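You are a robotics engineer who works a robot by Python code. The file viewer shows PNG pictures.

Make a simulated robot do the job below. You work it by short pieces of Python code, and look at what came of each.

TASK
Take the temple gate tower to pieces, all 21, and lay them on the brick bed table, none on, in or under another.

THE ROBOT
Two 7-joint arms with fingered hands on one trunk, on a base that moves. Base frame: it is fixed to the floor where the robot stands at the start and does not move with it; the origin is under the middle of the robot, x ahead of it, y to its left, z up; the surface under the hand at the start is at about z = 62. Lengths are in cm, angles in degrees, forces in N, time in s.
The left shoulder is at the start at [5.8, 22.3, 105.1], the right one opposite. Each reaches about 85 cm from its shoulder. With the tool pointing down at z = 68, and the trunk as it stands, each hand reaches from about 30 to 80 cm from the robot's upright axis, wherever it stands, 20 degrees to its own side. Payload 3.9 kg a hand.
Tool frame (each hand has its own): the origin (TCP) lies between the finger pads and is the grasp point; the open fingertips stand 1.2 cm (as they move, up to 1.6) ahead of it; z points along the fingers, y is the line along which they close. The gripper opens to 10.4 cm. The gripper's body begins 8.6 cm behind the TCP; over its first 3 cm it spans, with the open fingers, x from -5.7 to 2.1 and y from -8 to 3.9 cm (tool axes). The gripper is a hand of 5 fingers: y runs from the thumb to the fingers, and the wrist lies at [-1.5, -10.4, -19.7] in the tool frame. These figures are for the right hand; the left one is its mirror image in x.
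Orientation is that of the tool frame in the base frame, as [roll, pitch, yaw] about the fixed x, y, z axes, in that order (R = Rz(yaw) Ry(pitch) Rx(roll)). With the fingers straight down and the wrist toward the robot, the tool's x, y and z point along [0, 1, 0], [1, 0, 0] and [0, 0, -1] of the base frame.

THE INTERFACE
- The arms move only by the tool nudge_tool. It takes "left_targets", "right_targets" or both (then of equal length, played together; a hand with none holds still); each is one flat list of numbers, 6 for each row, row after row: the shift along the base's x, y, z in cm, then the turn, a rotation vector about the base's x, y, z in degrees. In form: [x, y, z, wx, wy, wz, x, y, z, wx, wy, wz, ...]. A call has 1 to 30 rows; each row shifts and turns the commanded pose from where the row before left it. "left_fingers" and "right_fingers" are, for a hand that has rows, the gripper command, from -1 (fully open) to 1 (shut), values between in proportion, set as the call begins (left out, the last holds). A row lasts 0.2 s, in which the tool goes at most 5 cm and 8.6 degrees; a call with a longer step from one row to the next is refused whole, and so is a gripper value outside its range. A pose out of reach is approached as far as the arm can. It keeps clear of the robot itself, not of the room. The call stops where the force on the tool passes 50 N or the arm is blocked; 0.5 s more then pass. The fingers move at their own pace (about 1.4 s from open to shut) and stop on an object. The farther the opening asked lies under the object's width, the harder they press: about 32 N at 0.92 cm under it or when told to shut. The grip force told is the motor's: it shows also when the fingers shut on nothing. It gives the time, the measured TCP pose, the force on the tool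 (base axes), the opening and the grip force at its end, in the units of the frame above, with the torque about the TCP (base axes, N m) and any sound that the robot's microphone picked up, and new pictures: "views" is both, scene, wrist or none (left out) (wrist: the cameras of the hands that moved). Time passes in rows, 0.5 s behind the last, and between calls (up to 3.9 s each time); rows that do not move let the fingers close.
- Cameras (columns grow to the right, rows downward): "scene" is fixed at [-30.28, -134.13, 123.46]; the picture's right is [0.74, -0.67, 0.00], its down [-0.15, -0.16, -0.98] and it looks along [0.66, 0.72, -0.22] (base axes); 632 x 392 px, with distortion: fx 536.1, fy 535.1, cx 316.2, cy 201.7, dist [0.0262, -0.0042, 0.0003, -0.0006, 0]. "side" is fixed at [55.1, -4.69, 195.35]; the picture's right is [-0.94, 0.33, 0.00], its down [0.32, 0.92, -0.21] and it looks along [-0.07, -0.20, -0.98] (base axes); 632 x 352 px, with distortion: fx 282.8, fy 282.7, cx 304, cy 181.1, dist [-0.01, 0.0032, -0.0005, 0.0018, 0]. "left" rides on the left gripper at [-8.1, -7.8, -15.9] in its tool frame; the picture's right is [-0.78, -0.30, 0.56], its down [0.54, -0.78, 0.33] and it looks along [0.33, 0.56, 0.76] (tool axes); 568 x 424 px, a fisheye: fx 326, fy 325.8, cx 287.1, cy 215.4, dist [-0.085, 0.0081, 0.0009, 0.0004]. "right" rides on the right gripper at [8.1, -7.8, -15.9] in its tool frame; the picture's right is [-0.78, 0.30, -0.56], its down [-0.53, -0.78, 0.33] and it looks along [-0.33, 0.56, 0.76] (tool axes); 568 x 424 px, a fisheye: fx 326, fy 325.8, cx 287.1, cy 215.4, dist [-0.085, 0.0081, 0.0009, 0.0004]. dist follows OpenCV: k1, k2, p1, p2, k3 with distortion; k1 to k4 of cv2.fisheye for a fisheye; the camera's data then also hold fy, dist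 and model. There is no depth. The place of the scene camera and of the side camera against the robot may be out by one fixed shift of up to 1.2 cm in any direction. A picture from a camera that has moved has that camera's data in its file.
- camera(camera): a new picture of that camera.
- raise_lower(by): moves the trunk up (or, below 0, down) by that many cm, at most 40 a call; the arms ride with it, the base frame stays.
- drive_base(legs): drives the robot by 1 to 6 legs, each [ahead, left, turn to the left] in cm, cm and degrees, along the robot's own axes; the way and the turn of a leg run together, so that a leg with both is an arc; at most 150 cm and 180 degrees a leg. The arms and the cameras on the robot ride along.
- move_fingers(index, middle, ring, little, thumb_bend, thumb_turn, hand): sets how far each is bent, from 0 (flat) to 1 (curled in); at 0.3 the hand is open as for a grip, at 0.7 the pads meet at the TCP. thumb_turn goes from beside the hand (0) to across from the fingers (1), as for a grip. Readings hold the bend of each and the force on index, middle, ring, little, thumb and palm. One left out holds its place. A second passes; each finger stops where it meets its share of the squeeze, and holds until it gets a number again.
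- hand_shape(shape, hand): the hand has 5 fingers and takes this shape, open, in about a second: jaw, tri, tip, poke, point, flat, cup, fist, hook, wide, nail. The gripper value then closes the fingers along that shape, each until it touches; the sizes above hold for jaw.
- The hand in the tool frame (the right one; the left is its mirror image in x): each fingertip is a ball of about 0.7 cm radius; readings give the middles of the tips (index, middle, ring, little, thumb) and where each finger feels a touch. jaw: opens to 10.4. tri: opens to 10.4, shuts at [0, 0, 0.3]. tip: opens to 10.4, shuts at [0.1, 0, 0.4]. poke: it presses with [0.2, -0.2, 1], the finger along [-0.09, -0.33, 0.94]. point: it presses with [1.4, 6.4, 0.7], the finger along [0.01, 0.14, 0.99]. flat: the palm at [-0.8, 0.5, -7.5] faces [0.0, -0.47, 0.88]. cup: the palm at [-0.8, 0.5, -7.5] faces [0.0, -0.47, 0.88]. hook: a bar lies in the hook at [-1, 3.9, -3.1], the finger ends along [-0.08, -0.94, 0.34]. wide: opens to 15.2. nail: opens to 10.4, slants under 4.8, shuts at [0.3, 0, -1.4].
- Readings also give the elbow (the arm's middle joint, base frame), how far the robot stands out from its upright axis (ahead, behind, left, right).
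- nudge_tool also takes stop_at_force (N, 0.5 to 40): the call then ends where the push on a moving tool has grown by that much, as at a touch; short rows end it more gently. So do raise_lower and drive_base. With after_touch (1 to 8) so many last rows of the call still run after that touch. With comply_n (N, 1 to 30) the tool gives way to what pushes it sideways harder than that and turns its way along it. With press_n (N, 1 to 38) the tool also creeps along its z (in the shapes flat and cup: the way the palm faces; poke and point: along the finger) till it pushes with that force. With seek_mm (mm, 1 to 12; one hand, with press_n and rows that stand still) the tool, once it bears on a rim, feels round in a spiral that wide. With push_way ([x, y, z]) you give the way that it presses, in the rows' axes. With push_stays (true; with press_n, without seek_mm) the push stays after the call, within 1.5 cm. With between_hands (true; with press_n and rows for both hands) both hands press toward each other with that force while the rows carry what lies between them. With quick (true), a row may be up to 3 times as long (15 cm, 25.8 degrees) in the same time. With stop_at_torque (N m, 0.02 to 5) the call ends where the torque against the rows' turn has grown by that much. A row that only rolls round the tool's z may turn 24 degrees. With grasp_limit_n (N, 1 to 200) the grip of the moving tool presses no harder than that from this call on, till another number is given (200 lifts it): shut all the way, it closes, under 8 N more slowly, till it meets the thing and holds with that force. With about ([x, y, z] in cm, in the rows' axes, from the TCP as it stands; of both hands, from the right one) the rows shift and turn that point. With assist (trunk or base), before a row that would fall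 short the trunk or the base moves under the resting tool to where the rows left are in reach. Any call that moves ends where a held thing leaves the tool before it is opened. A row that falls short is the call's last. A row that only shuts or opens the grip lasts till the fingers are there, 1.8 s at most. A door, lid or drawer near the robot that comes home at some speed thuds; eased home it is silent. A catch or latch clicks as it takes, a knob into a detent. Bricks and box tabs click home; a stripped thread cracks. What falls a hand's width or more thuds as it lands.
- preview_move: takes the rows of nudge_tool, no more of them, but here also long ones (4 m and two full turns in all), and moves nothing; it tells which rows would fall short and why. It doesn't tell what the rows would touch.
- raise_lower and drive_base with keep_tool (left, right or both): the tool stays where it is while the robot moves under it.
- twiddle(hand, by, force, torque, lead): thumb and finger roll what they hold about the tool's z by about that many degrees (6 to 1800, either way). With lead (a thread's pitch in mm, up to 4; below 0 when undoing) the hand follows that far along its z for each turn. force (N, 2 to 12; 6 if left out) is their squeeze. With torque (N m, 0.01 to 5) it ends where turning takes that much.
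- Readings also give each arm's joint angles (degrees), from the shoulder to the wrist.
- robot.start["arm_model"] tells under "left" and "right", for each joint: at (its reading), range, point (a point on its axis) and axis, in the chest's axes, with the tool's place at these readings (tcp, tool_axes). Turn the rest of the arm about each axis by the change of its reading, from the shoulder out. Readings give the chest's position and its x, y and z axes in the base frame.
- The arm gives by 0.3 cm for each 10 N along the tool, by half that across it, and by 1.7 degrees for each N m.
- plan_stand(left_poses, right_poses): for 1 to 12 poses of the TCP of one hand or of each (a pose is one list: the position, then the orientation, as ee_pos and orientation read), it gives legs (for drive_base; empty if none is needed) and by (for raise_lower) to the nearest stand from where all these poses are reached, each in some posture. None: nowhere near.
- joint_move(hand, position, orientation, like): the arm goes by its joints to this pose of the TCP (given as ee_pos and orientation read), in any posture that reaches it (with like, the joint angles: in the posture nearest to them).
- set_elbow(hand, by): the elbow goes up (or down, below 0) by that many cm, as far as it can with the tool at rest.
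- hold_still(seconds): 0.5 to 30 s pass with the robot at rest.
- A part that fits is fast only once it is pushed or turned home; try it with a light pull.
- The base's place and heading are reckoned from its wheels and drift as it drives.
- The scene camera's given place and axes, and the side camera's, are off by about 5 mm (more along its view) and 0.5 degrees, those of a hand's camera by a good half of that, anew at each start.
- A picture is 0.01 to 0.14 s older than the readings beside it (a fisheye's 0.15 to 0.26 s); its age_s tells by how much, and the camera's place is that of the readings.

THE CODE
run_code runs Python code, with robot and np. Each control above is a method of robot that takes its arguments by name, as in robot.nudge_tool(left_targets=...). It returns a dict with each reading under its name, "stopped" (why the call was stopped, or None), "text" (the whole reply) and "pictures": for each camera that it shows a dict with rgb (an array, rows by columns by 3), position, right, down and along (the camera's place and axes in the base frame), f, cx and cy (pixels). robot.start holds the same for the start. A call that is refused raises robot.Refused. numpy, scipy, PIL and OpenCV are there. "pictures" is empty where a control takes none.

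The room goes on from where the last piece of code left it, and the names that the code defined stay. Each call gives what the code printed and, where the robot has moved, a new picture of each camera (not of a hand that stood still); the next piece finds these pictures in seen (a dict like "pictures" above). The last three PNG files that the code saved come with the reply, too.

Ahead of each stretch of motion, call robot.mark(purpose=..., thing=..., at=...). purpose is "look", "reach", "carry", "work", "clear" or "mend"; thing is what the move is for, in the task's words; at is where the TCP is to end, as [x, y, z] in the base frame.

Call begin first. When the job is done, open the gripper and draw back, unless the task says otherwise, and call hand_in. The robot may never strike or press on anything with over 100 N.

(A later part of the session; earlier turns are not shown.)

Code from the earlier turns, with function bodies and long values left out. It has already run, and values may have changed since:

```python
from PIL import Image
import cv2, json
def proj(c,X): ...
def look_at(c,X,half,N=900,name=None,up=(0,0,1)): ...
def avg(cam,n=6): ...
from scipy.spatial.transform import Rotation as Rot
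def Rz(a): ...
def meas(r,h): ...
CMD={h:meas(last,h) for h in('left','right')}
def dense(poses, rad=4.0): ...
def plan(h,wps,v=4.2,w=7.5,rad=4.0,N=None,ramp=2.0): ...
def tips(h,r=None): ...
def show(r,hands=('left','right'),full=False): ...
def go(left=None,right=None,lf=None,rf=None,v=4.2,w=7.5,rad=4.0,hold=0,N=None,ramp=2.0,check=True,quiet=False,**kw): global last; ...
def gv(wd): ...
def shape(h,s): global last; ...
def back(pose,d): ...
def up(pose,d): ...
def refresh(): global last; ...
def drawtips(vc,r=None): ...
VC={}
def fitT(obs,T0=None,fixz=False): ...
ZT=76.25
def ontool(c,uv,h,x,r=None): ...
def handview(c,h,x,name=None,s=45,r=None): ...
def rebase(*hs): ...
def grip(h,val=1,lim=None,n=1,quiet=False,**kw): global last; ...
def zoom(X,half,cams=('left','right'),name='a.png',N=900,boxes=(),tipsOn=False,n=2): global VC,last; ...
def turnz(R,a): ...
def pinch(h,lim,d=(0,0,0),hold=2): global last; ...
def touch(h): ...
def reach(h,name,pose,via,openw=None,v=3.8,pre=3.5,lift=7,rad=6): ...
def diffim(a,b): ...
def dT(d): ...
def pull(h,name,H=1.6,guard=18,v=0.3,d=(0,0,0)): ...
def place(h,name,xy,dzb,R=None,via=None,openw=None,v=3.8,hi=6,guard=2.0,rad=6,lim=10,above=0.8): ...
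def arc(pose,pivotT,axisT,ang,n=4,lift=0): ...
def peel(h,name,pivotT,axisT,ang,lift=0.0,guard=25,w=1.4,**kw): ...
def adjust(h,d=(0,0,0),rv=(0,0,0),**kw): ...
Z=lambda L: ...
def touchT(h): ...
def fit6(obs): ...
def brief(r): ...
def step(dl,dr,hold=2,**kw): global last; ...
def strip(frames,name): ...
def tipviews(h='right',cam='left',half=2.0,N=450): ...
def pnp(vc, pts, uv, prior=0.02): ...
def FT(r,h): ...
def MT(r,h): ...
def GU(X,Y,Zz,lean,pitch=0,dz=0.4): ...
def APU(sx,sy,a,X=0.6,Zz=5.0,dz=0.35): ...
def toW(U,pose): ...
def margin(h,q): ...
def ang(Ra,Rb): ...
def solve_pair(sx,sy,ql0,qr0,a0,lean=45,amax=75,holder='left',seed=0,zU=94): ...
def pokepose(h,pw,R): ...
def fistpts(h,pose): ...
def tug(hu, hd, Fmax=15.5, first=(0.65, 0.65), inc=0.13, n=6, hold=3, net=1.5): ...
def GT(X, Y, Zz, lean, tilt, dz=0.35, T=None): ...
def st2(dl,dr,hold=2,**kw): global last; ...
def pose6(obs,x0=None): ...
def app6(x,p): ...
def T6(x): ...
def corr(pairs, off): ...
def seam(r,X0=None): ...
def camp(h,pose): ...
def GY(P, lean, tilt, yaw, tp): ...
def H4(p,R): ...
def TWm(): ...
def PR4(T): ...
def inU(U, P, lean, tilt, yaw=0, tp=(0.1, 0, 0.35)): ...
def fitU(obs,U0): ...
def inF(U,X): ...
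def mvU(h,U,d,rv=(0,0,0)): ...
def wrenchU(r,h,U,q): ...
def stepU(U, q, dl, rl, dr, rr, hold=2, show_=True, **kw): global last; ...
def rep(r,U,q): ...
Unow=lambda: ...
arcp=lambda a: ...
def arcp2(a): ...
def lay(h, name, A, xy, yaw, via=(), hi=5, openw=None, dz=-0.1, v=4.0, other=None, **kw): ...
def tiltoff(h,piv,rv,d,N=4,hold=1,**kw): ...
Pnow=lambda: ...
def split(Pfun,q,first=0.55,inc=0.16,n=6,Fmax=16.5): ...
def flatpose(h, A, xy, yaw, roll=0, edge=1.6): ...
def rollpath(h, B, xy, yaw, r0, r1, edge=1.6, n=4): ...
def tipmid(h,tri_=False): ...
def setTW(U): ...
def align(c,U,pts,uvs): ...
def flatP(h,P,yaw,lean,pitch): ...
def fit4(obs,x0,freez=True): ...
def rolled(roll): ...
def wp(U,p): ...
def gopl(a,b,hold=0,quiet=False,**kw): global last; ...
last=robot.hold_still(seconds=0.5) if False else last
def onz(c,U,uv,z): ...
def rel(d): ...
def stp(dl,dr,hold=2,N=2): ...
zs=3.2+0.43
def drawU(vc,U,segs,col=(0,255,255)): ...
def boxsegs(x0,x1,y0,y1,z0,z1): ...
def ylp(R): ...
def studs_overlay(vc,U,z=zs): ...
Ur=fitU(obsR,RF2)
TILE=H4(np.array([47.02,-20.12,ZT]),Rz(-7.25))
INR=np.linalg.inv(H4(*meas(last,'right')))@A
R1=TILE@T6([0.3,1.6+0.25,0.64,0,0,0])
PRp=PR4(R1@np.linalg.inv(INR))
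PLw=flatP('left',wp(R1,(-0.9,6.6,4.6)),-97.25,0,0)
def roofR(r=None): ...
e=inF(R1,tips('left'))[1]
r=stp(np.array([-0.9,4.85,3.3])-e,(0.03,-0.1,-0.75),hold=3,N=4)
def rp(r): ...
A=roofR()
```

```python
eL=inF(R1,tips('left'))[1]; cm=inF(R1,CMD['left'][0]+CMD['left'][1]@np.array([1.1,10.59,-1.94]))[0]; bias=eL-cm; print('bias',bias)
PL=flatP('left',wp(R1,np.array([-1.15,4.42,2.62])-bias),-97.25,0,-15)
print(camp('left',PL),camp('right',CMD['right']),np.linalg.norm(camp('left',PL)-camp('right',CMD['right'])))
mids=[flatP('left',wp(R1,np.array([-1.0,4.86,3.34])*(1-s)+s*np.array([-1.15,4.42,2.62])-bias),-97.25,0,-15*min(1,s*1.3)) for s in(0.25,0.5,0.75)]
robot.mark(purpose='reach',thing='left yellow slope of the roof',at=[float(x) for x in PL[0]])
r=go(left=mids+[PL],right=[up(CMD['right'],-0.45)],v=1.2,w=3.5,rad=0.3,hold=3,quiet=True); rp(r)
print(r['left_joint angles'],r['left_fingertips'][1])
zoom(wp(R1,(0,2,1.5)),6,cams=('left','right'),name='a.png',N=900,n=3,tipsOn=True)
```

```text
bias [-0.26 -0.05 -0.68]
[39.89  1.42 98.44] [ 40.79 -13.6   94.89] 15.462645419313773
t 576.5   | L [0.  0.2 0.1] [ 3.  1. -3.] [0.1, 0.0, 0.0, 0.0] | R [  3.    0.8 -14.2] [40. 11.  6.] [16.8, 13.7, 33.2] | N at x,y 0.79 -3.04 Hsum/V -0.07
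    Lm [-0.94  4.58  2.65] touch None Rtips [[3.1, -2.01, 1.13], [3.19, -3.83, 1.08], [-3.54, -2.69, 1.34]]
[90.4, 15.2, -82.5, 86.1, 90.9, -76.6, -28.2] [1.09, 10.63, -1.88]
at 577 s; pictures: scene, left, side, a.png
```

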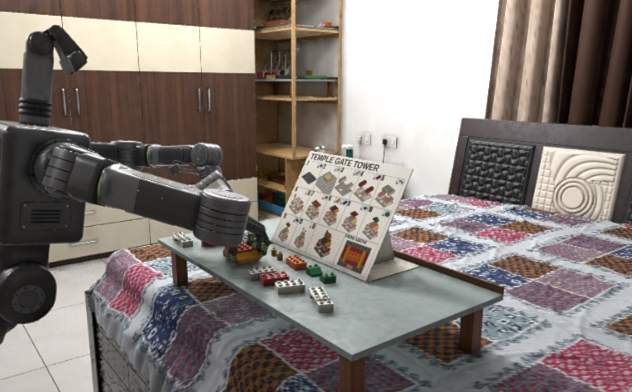

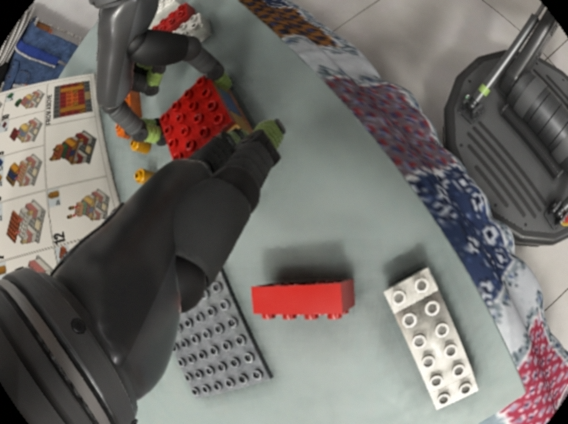

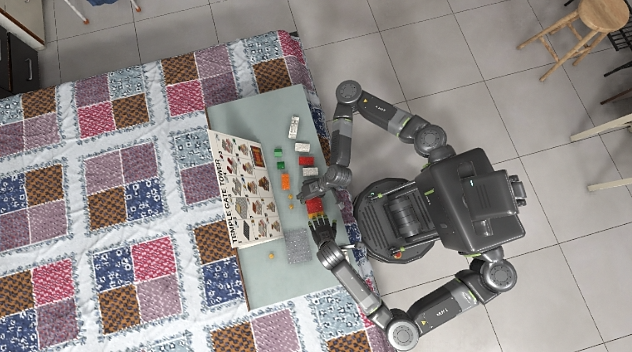

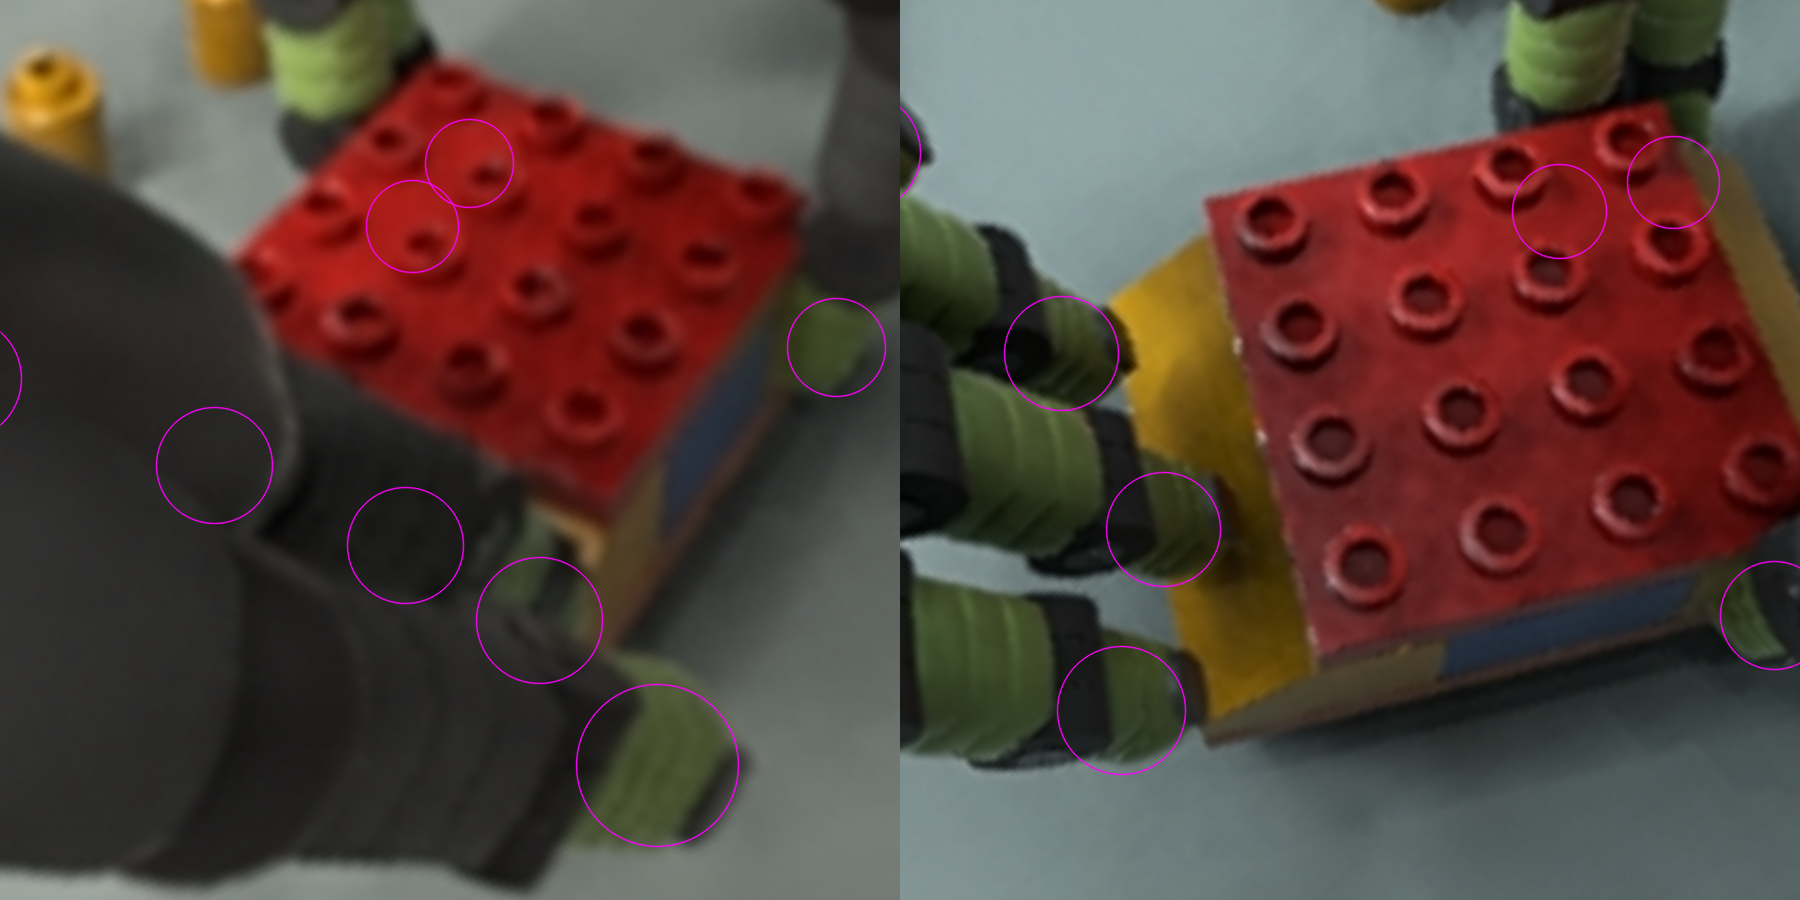

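```python
robot.mark(purpose='work',thing='roof: press the left orange plate and yellow slope out',at=[float(x) for x in CMD['left'][0]+dT([0,-1.2,-1.4])])
r=stp((0,-0.5,-0.3),(-0.08,0,0),hold=2,N=3); Fl,Ml,Fr,Mr=rp(r); print(r['left_fingertips'][1])
if -Fl[2]<6 and not r['stopped']:
    r=stp((0,-0.22,-0.28),(0,0,0),hold=2,N=2); Fl,Ml,Fr,Mr=rp(r); print(r['left_fingertips'][1])
zoom(wp(R1,(0,2,1.5)),6,cams=('left','right'),name='a.png',N=900,n=3,tipsOn=False)
```

```text
t 578.0   | L [ 0.4 -4.6 -4.7] [-9. -4.  7.] [0.0, 6.5, 0.1, 0.0] | R [ -0.1   1.4 -11.7] [29. 12. -5.] [17.8, 15.1, 32.7] | N at x,y 0.53 -1.19 Hsum/V 0.19
    Lm [-0.94  4.42  2.65] touch [-0.93  3.72  2.27] Rtips [[3.13, -2.01, 1.19], [3.17, -3.82, 1.1], [-3.56, -2.69, 1.36]]
[1.01, 10.5, -1.87]
t 579.2   | L [  1.8 -10.1  -9.1] [-15.  -6.   6.] [0.0, 13.3, 0.0, 0.1] | R [ -0.4   2.6 -11.1] [32. 10. -5.] [18.2, 15.4, 32.6] | N at x,y 0.2 -0.81 Hsum/V 0.37
    Lm [-0.99  4.41  2.66] touch [-0.86  3.59  2.42] Rtips [[3.13, -2.01, 1.19], [3.17, -3.82, 1.11], [-3.38, -2.79, 1.33]]
[1.01, 10.44, -1.8]
at 579 s; pictures: scene, left, side, a.png
```

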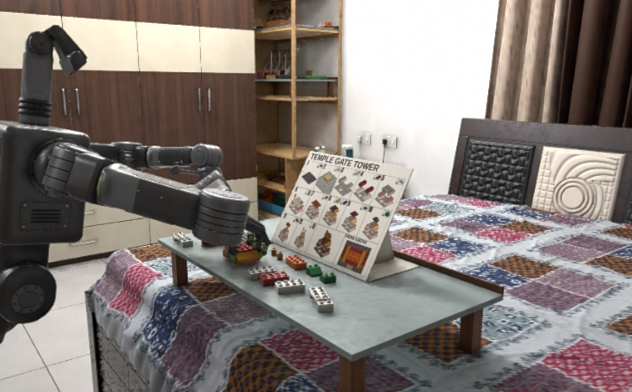

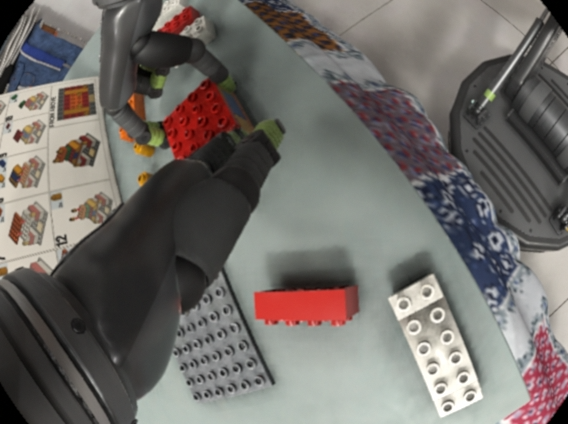

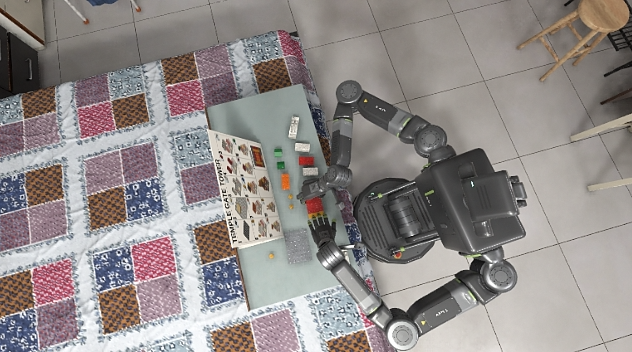

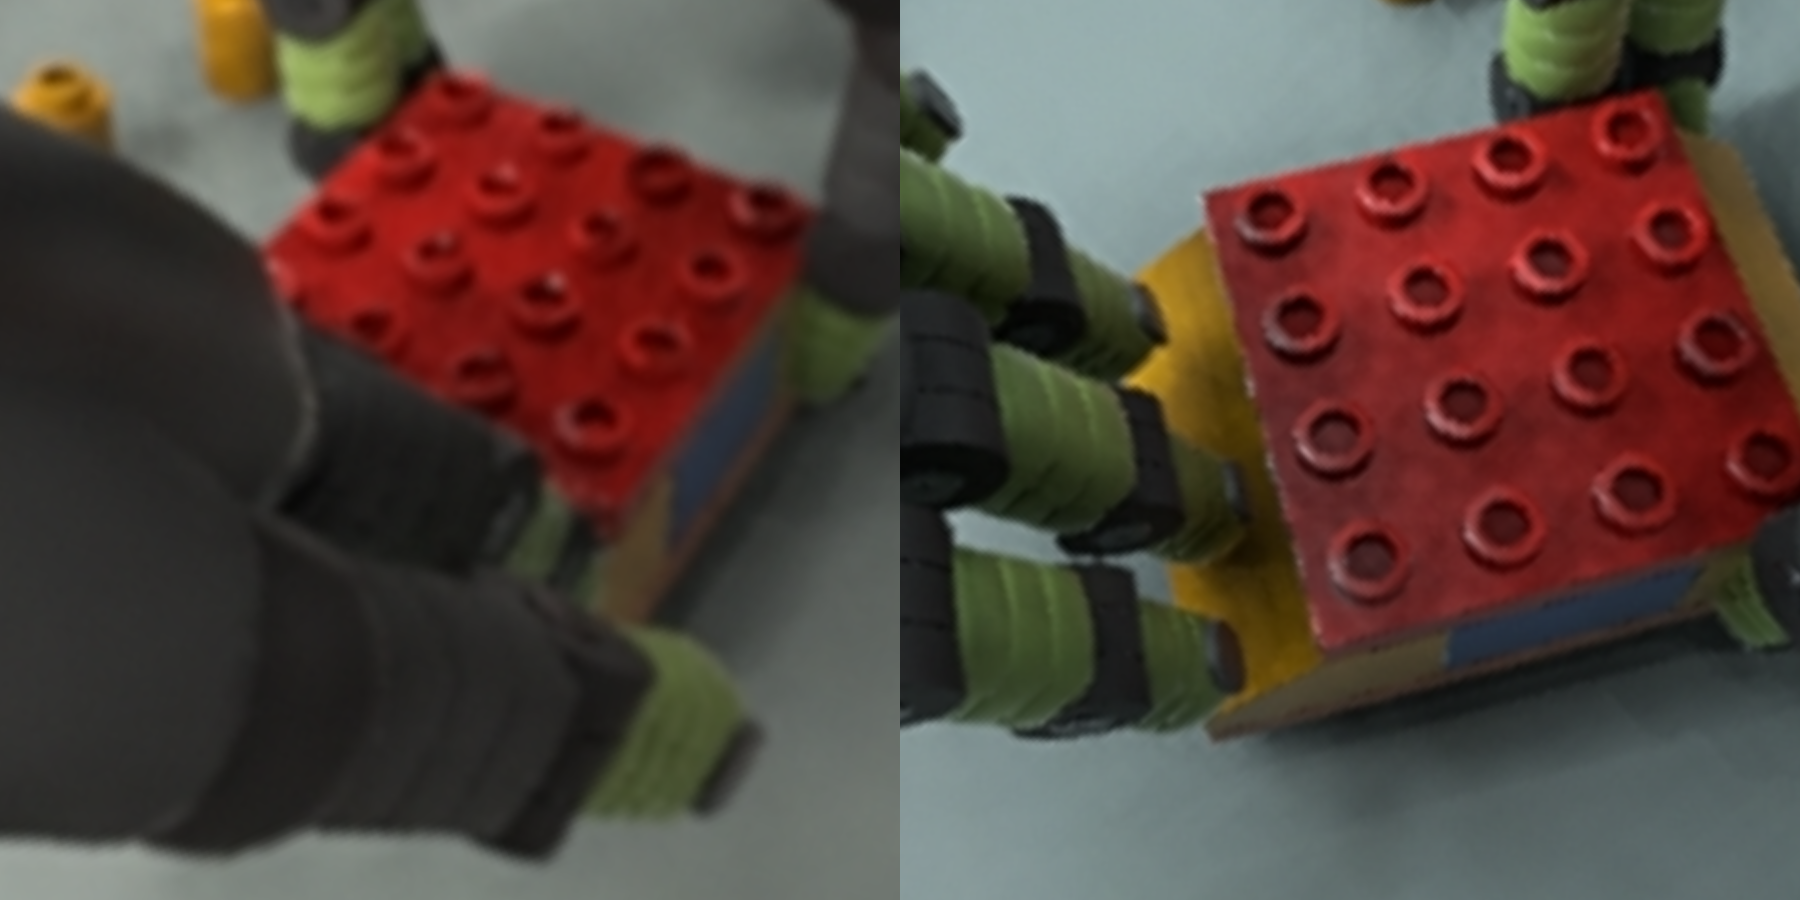

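```python
r=stp((-0.03,-0.1,-0.33),(0,0,-0.18),hold=2,N=2); Fl,Ml,Fr,Mr=rp(r); print(r['left_fingertips'][1])
if not r['stopped'] and not r.get('heard') and Fl[1]/Fl[2]>0.75:
    r=stp((-0.03,-0.14,-0.28),(0,0,-0.05),hold=2,N=2); Fl,Ml,Fr,Mr=rp(r); print(r['left_fingertips'][1])
zoom(wp(R1,(0,2,1.5)),6,cams=('left','right'),name='a.png',N=900,n=3,tipsOn=False)
```

```text
t 580.5   | L [  1.5 -12.3 -11.3] [-19.  -7.   1.] [0.0, 16.0, 0.1, 0.0] | R [ -1.9   3.5 -12.2] [29.  6. -2.] [19.5, 15.4, 31.6] | N at x,y -0.05 -0.41 Hsum/V 0.38
    Lm [-0.7   4.12  2.59] touch [-0.8   3.38  2.48] Rtips [[3.12, -2.06, 1.14], [3.16, -3.87, 1.06], [-3.44, -2.95, 1.33]]
[1.2, 10.57, -1.86]
t 582.0   | L [ -0.4 -13.5 -12.8] [ -4. -14.   3.] [0.0, 26.5, 0.1, 0.0] | R [ -0.6   3.9 -12.6] [29.  8. -1.] [18.9, 15.3, 32.7] | N at x,y -0.26 -0.99 Hsum/V 0.38
    Lm [-0.69  3.69  2.82] touch [-0.65  3.    2.65] Rtips [[3.12, -2.05, 0.98], [3.16, -3.86, 0.9], [-3.44, -2.93, 1.16]]
[1.11, 10.74, -2.17]
at 582 s; pictures: scene, left, side, a.png
```

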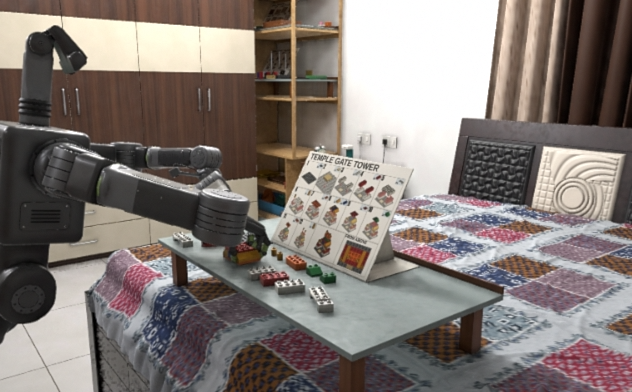

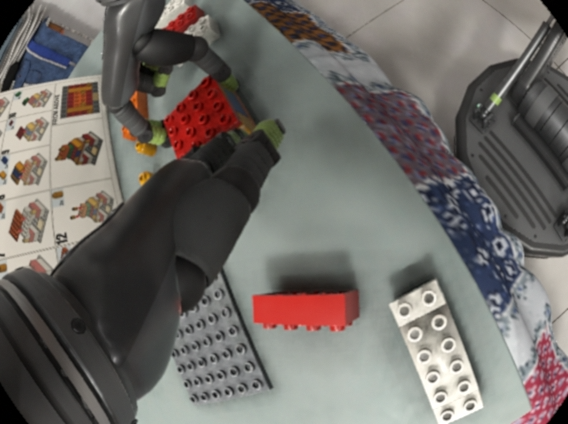

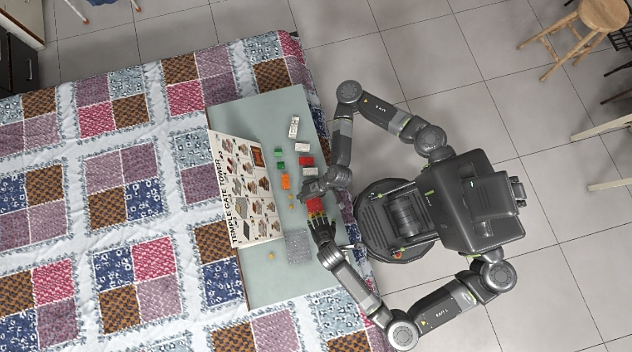

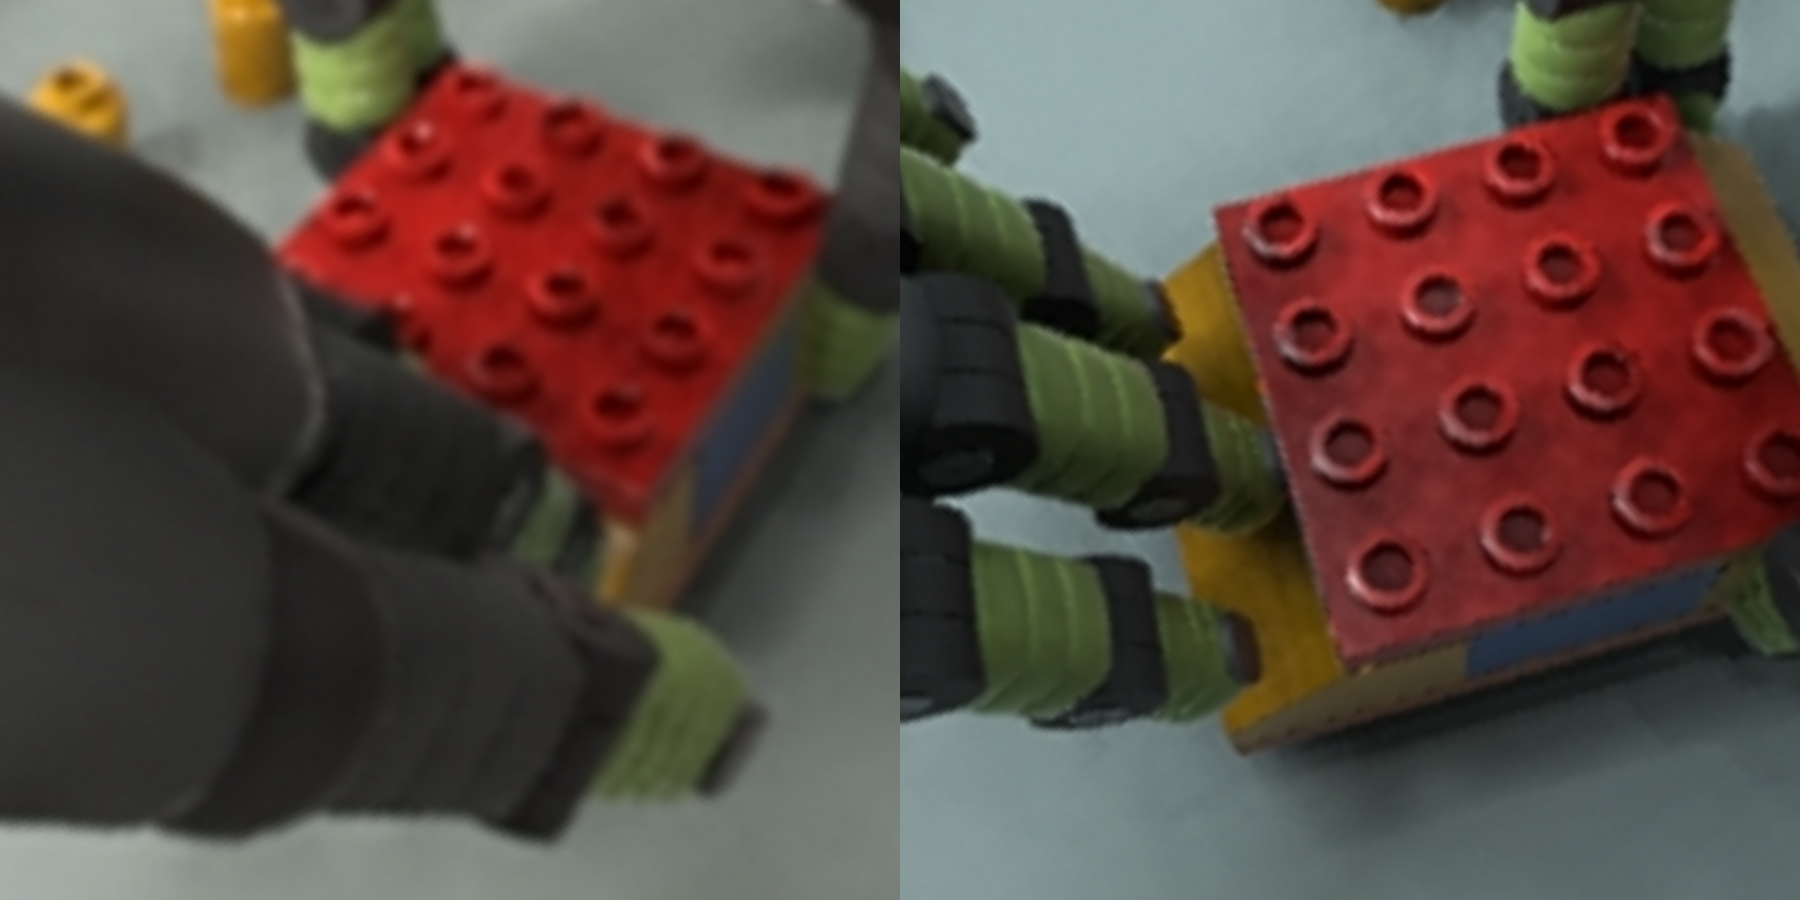

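```python
for k in range(2):
    r=stp((0,-0.15,-0.33),(0,0.06,0),hold=2,N=2); Fl,Ml,Fr,Mr=rp(r); print(r['left_fingertips'][1])
    if r['stopped'] or r.get('heard') or Fl[1]/Fl[2]<0.85: break
zoom(wp(R1,(0,2,1.5)),6,cams=('left','right'),name='a.png',N=900,n=3,tipsOn=False)
```

```text
t 583.5   | L [ -0.2 -15.3 -15.9] [-12. -14.   7.] [0.0, 37.2, 0.0, 0.0] | R [ -0.3   4.7 -14.1] [ 38.   3. -10.] [19.3, 14.4, 32.8] | N at x,y -0.35 -0.85 Hsum/V 0.36
    Lm [-0.73  3.78  2.54] touch [-0.48  3.21  2.3 ] Rtips [[3.09, -2.01, 0.98], [3.14, -3.83, 0.9], [-3.46, -2.91, 1.17]]
[1.01, 10.53, -1.95]
t 584.8   | L [ -0.  -18.2 -19.5] [-21. -15.  13.] [0.0, 31.6, 0.0, 0.1] | R [ -0.1   6.2 -14. ] [ 35.   6. -17.] [19.0, 14.2, 32.8] | N at x,y -0.26 -0.42 Hsum/V 0.36
    Lm [-0.64  3.72  2.36] touch [-0.67  3.05  2.16] Rtips [[3.1, -2.31, 0.86], [3.17, -3.93, 0.85], [-3.43, -3.04, 1.12]]
[1.01, 10.53, -1.95]
at 585 s; pictures: scene, side, a.png
```

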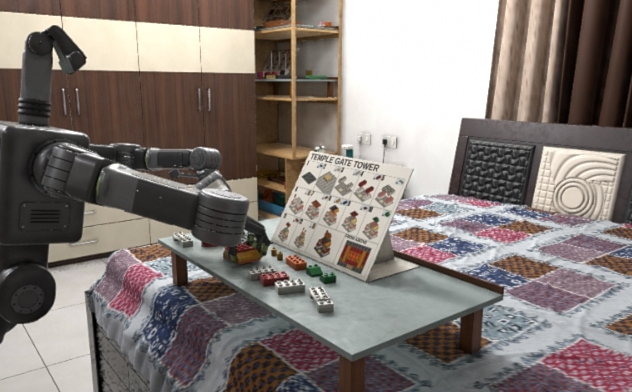

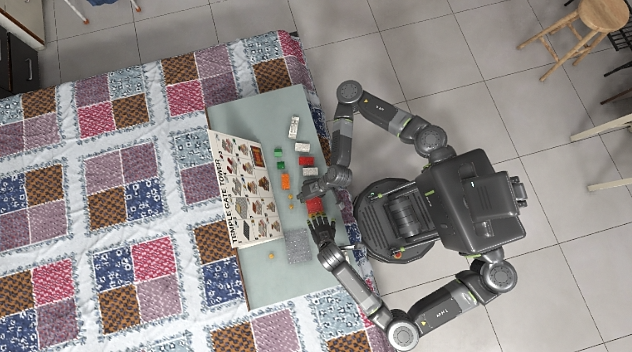

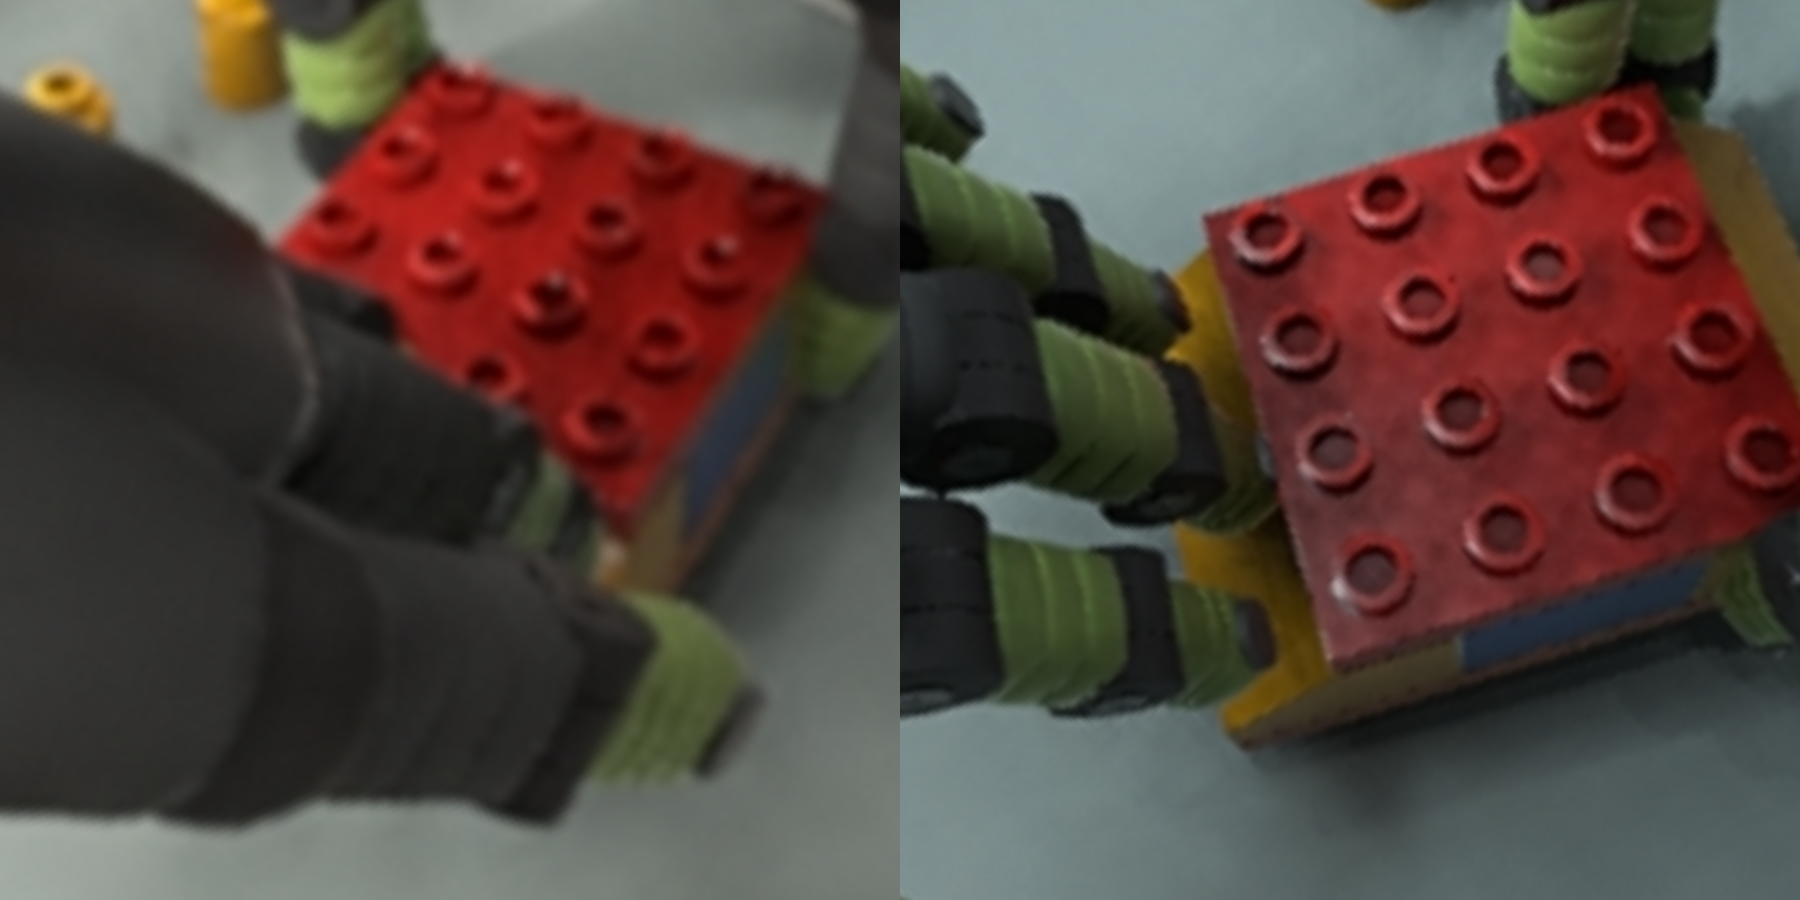

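```python
def autofit(vc,U0,z=zs,rad=0.3,verbose=True,skip=()):
    # finds the dark stud holes near their predicted places and fits the pose
    g=vc['rgb'].astype(float); obs=[]
    for x in(-2.4,-.8,.8,2.4):
        for y in(-2.4,-.8,.8,2.4):
            if (x,y) in skip: continue
            p=proj(vc,wp(U0,(x,y,z)))[0]; s=np.linalg.norm(proj(vc,wp(U0,(x+0.3,y,z)))[0]-p)
            if not(40<p[0]<g.shape[1]-40 and 40<p[1]<g.shape[0]-40): continue
            R_=cv2.GaussianBlur(g[...,0],(0,0),s*0.45)-cv2.GaussianBlur(g[...,0],(0,0),s*1.1)
            w=int(s*1.3); a,b=int(p[0]),int(p[1]); sub=R_[b-w:b+w,a-w:a+w]; j,i=np.unravel_index(sub.argmin(),sub.shape)
            if g[b-w+j,a-w+i,0]>1.3*g[b-w+j,a-w+i,1]: obs.append((vc,(x,y,z),np.array([a-w+i,b-w+j],float)))
    U=fitU(obs,U0)
    res=np.array([np.linalg.norm(proj(c,wp(U,p))[0]-uv) for c,p,uv in obs]); obs=[o for o,e in zip(obs,res) if e<max(3,2*np.median(res))]
    U=fitU(obs,U0); print('  n',len(obs)); return U
zoom(wp(R1,(0,0,1.5)),6.5,cams=('left','right'),name='a.png',N=1000,n=5)
Ur=autofit(VC['right'],R1@T6([0,-0.1,0,-2,0,1]))
print(inF(R1,Ur[:3,3]).round(2),np.degrees(Rot.from_matrix(R1[:3,:3].T@Ur[:3,:3]).as_rotvec()).round(1))
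vs=[]
for k in('left','right'):
    c=avg(k,6); v=look_at(c,wp(R1,(-3.2,2.2,1.3)),3.2,900); v['rgb']=np.clip((v['rgb']/255.)**0.6*255,0,255).astype(np.uint8); vs.append(v)
Image.fromarray(np.hstack([v['rgb'] for v in vs])).save('a.png')
c=avg('scene',12); v=look_at(c,wp(R1,(0,0,1.3)),7,900); Image.fromarray(np.clip((v['rgb']/255.)**0.7*255,0,255).astype(np.uint8)).save('b.png')
```

```text
d [ 0.18 -0.11 -0.11 -1.8   0.63  0.21] rms 1.6
  d [ 0.18 -0.11 -0.11 -1.8   0.63  0.21] rms 1.6
  n 16
[[ 0.19 -0.21 -0.11]] [-3.8  0.6  1.2]
at 585 s; pictures: a.png, b.png
```

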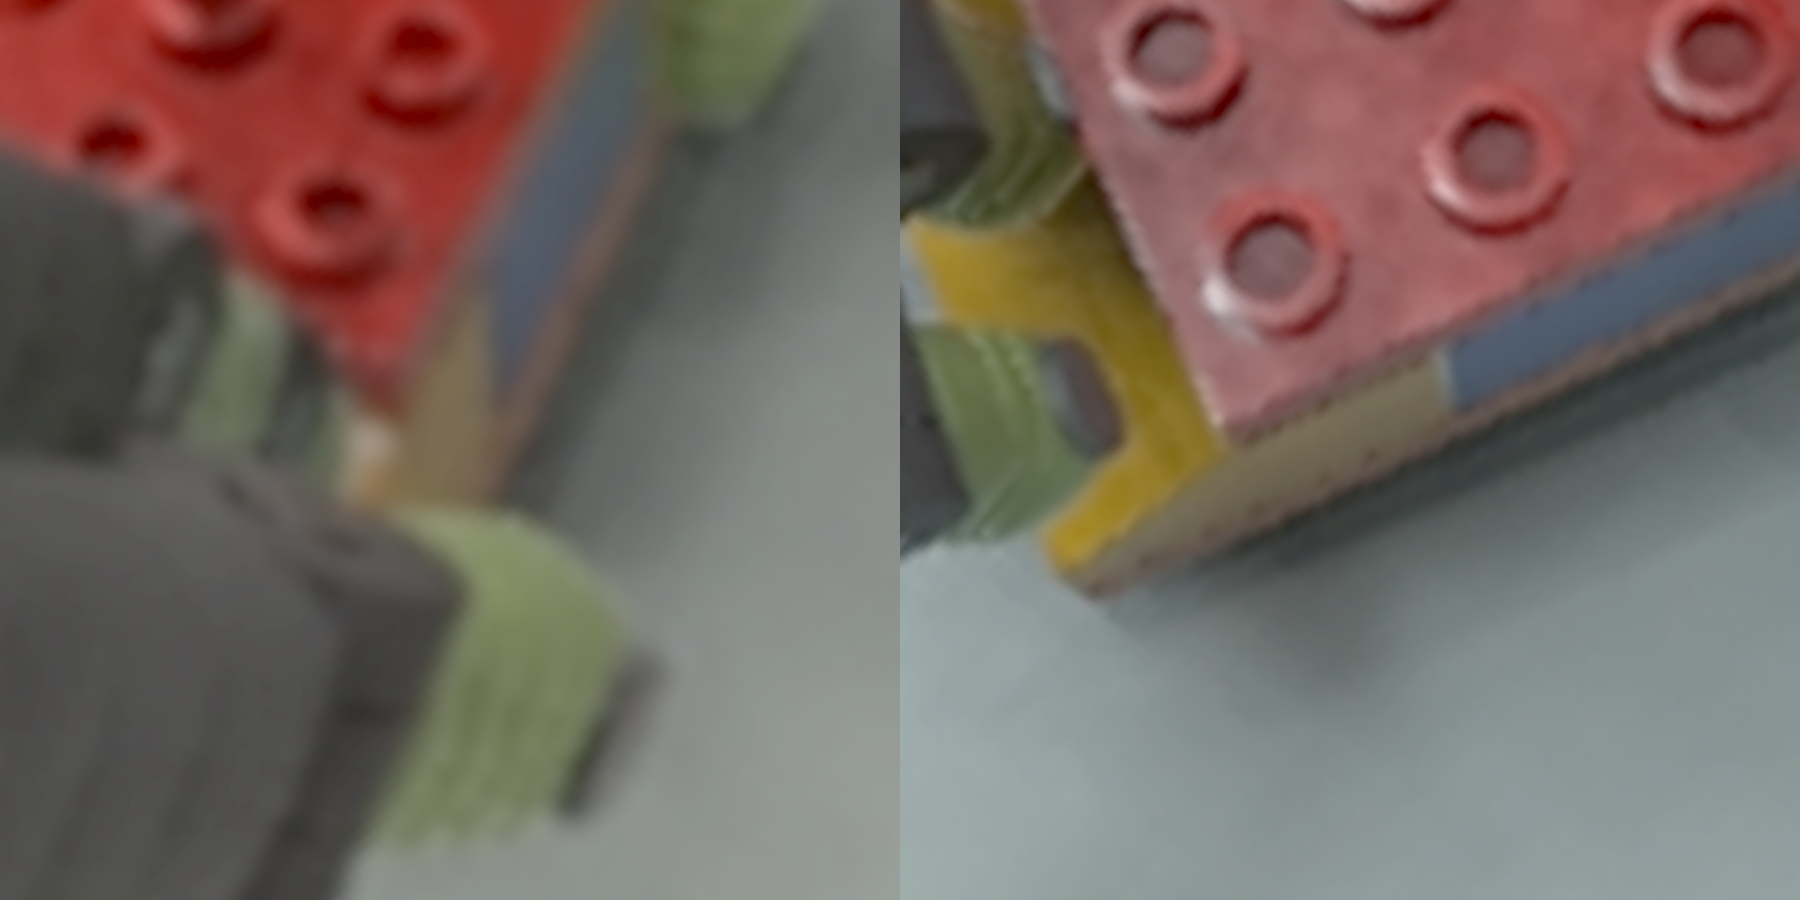

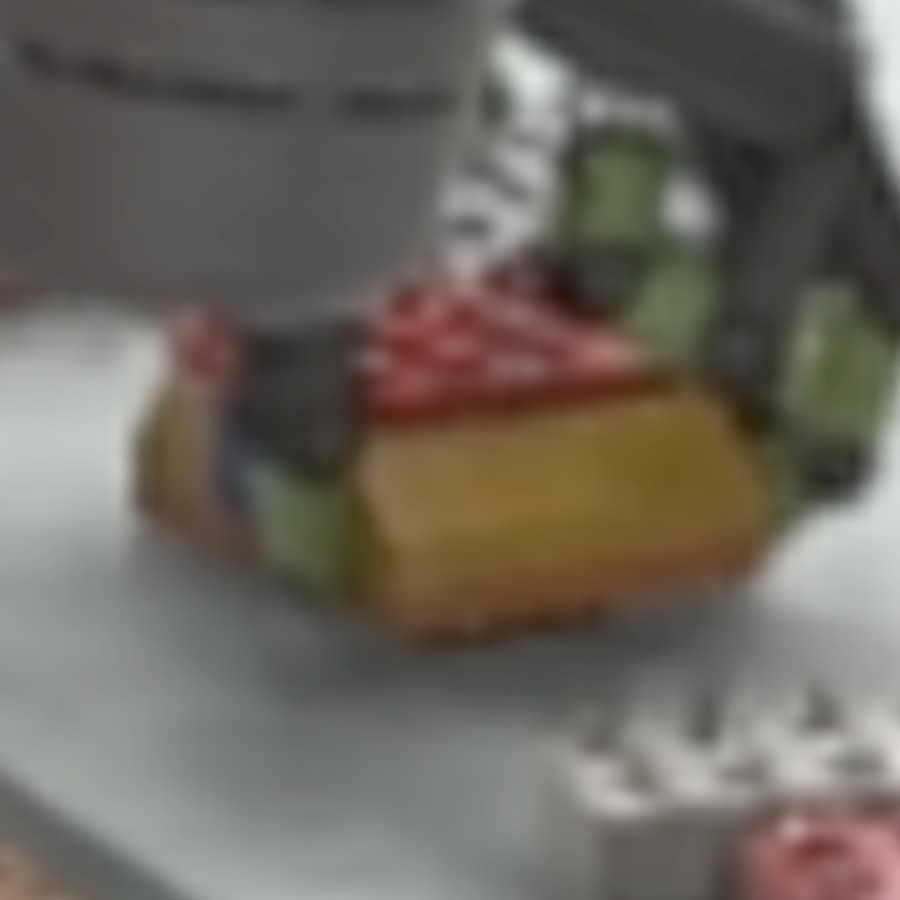

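```python
r=stp((0,-0.33,-0.5),(0,0.15,-0.45),hold=1,N=2); Fl,Ml,Fr,Mr=rp(r); print(r['left_fingertips'][1],r['left_wrist_force'],r['right_wrist_force'])
zoom(wp(R1,(0,0,1.5)),6.5,cams=('left','right'),name='a.png',N=1000,n=3)
Ur=autofit(VC['right'],Ur)
print(inF(R1,Ur[:3,3]).round(2),np.degrees(Rot.from_matrix(R1[:3,:3].T@Ur[:3,:3]).as_rotvec()).round(1))
```

```text
t 586.0 click, click  | L [  0.7 -15.9 -22.6] [-39. -18.  12.] [0.0, 29.8, 0.1, 0.0] | R [ -0.7   6.7 -11.4] [28. 15. 11.] [19.5, 16.1, 31.3] | N at x,y -0.08 0.32 Hsum/V 0.27
    Lm [-0.81  3.19  2.01] touch [-0.77  2.9   1.94] Rtips [[3.18, -2.37, 0.58], [3.31, -3.96, 0.51], [-3.29, -3.0, 0.75]]
[0.94, 10.61, -1.71] [1.3, 15.9, 22.6] [-0.1, -6.7, 11.4]
  d [-1.17  0.51  0.86  8.05 11.54  5.25] rms 17.4
  d [-1.17  0.51  0.86  8.05 11.54  5.25] rms 17.4
  n 14
[[-0.98  0.33  0.73]] [ 4.2 12.4  6. ]
at 586 s; pictures: scene, right, left, side, a.png
```

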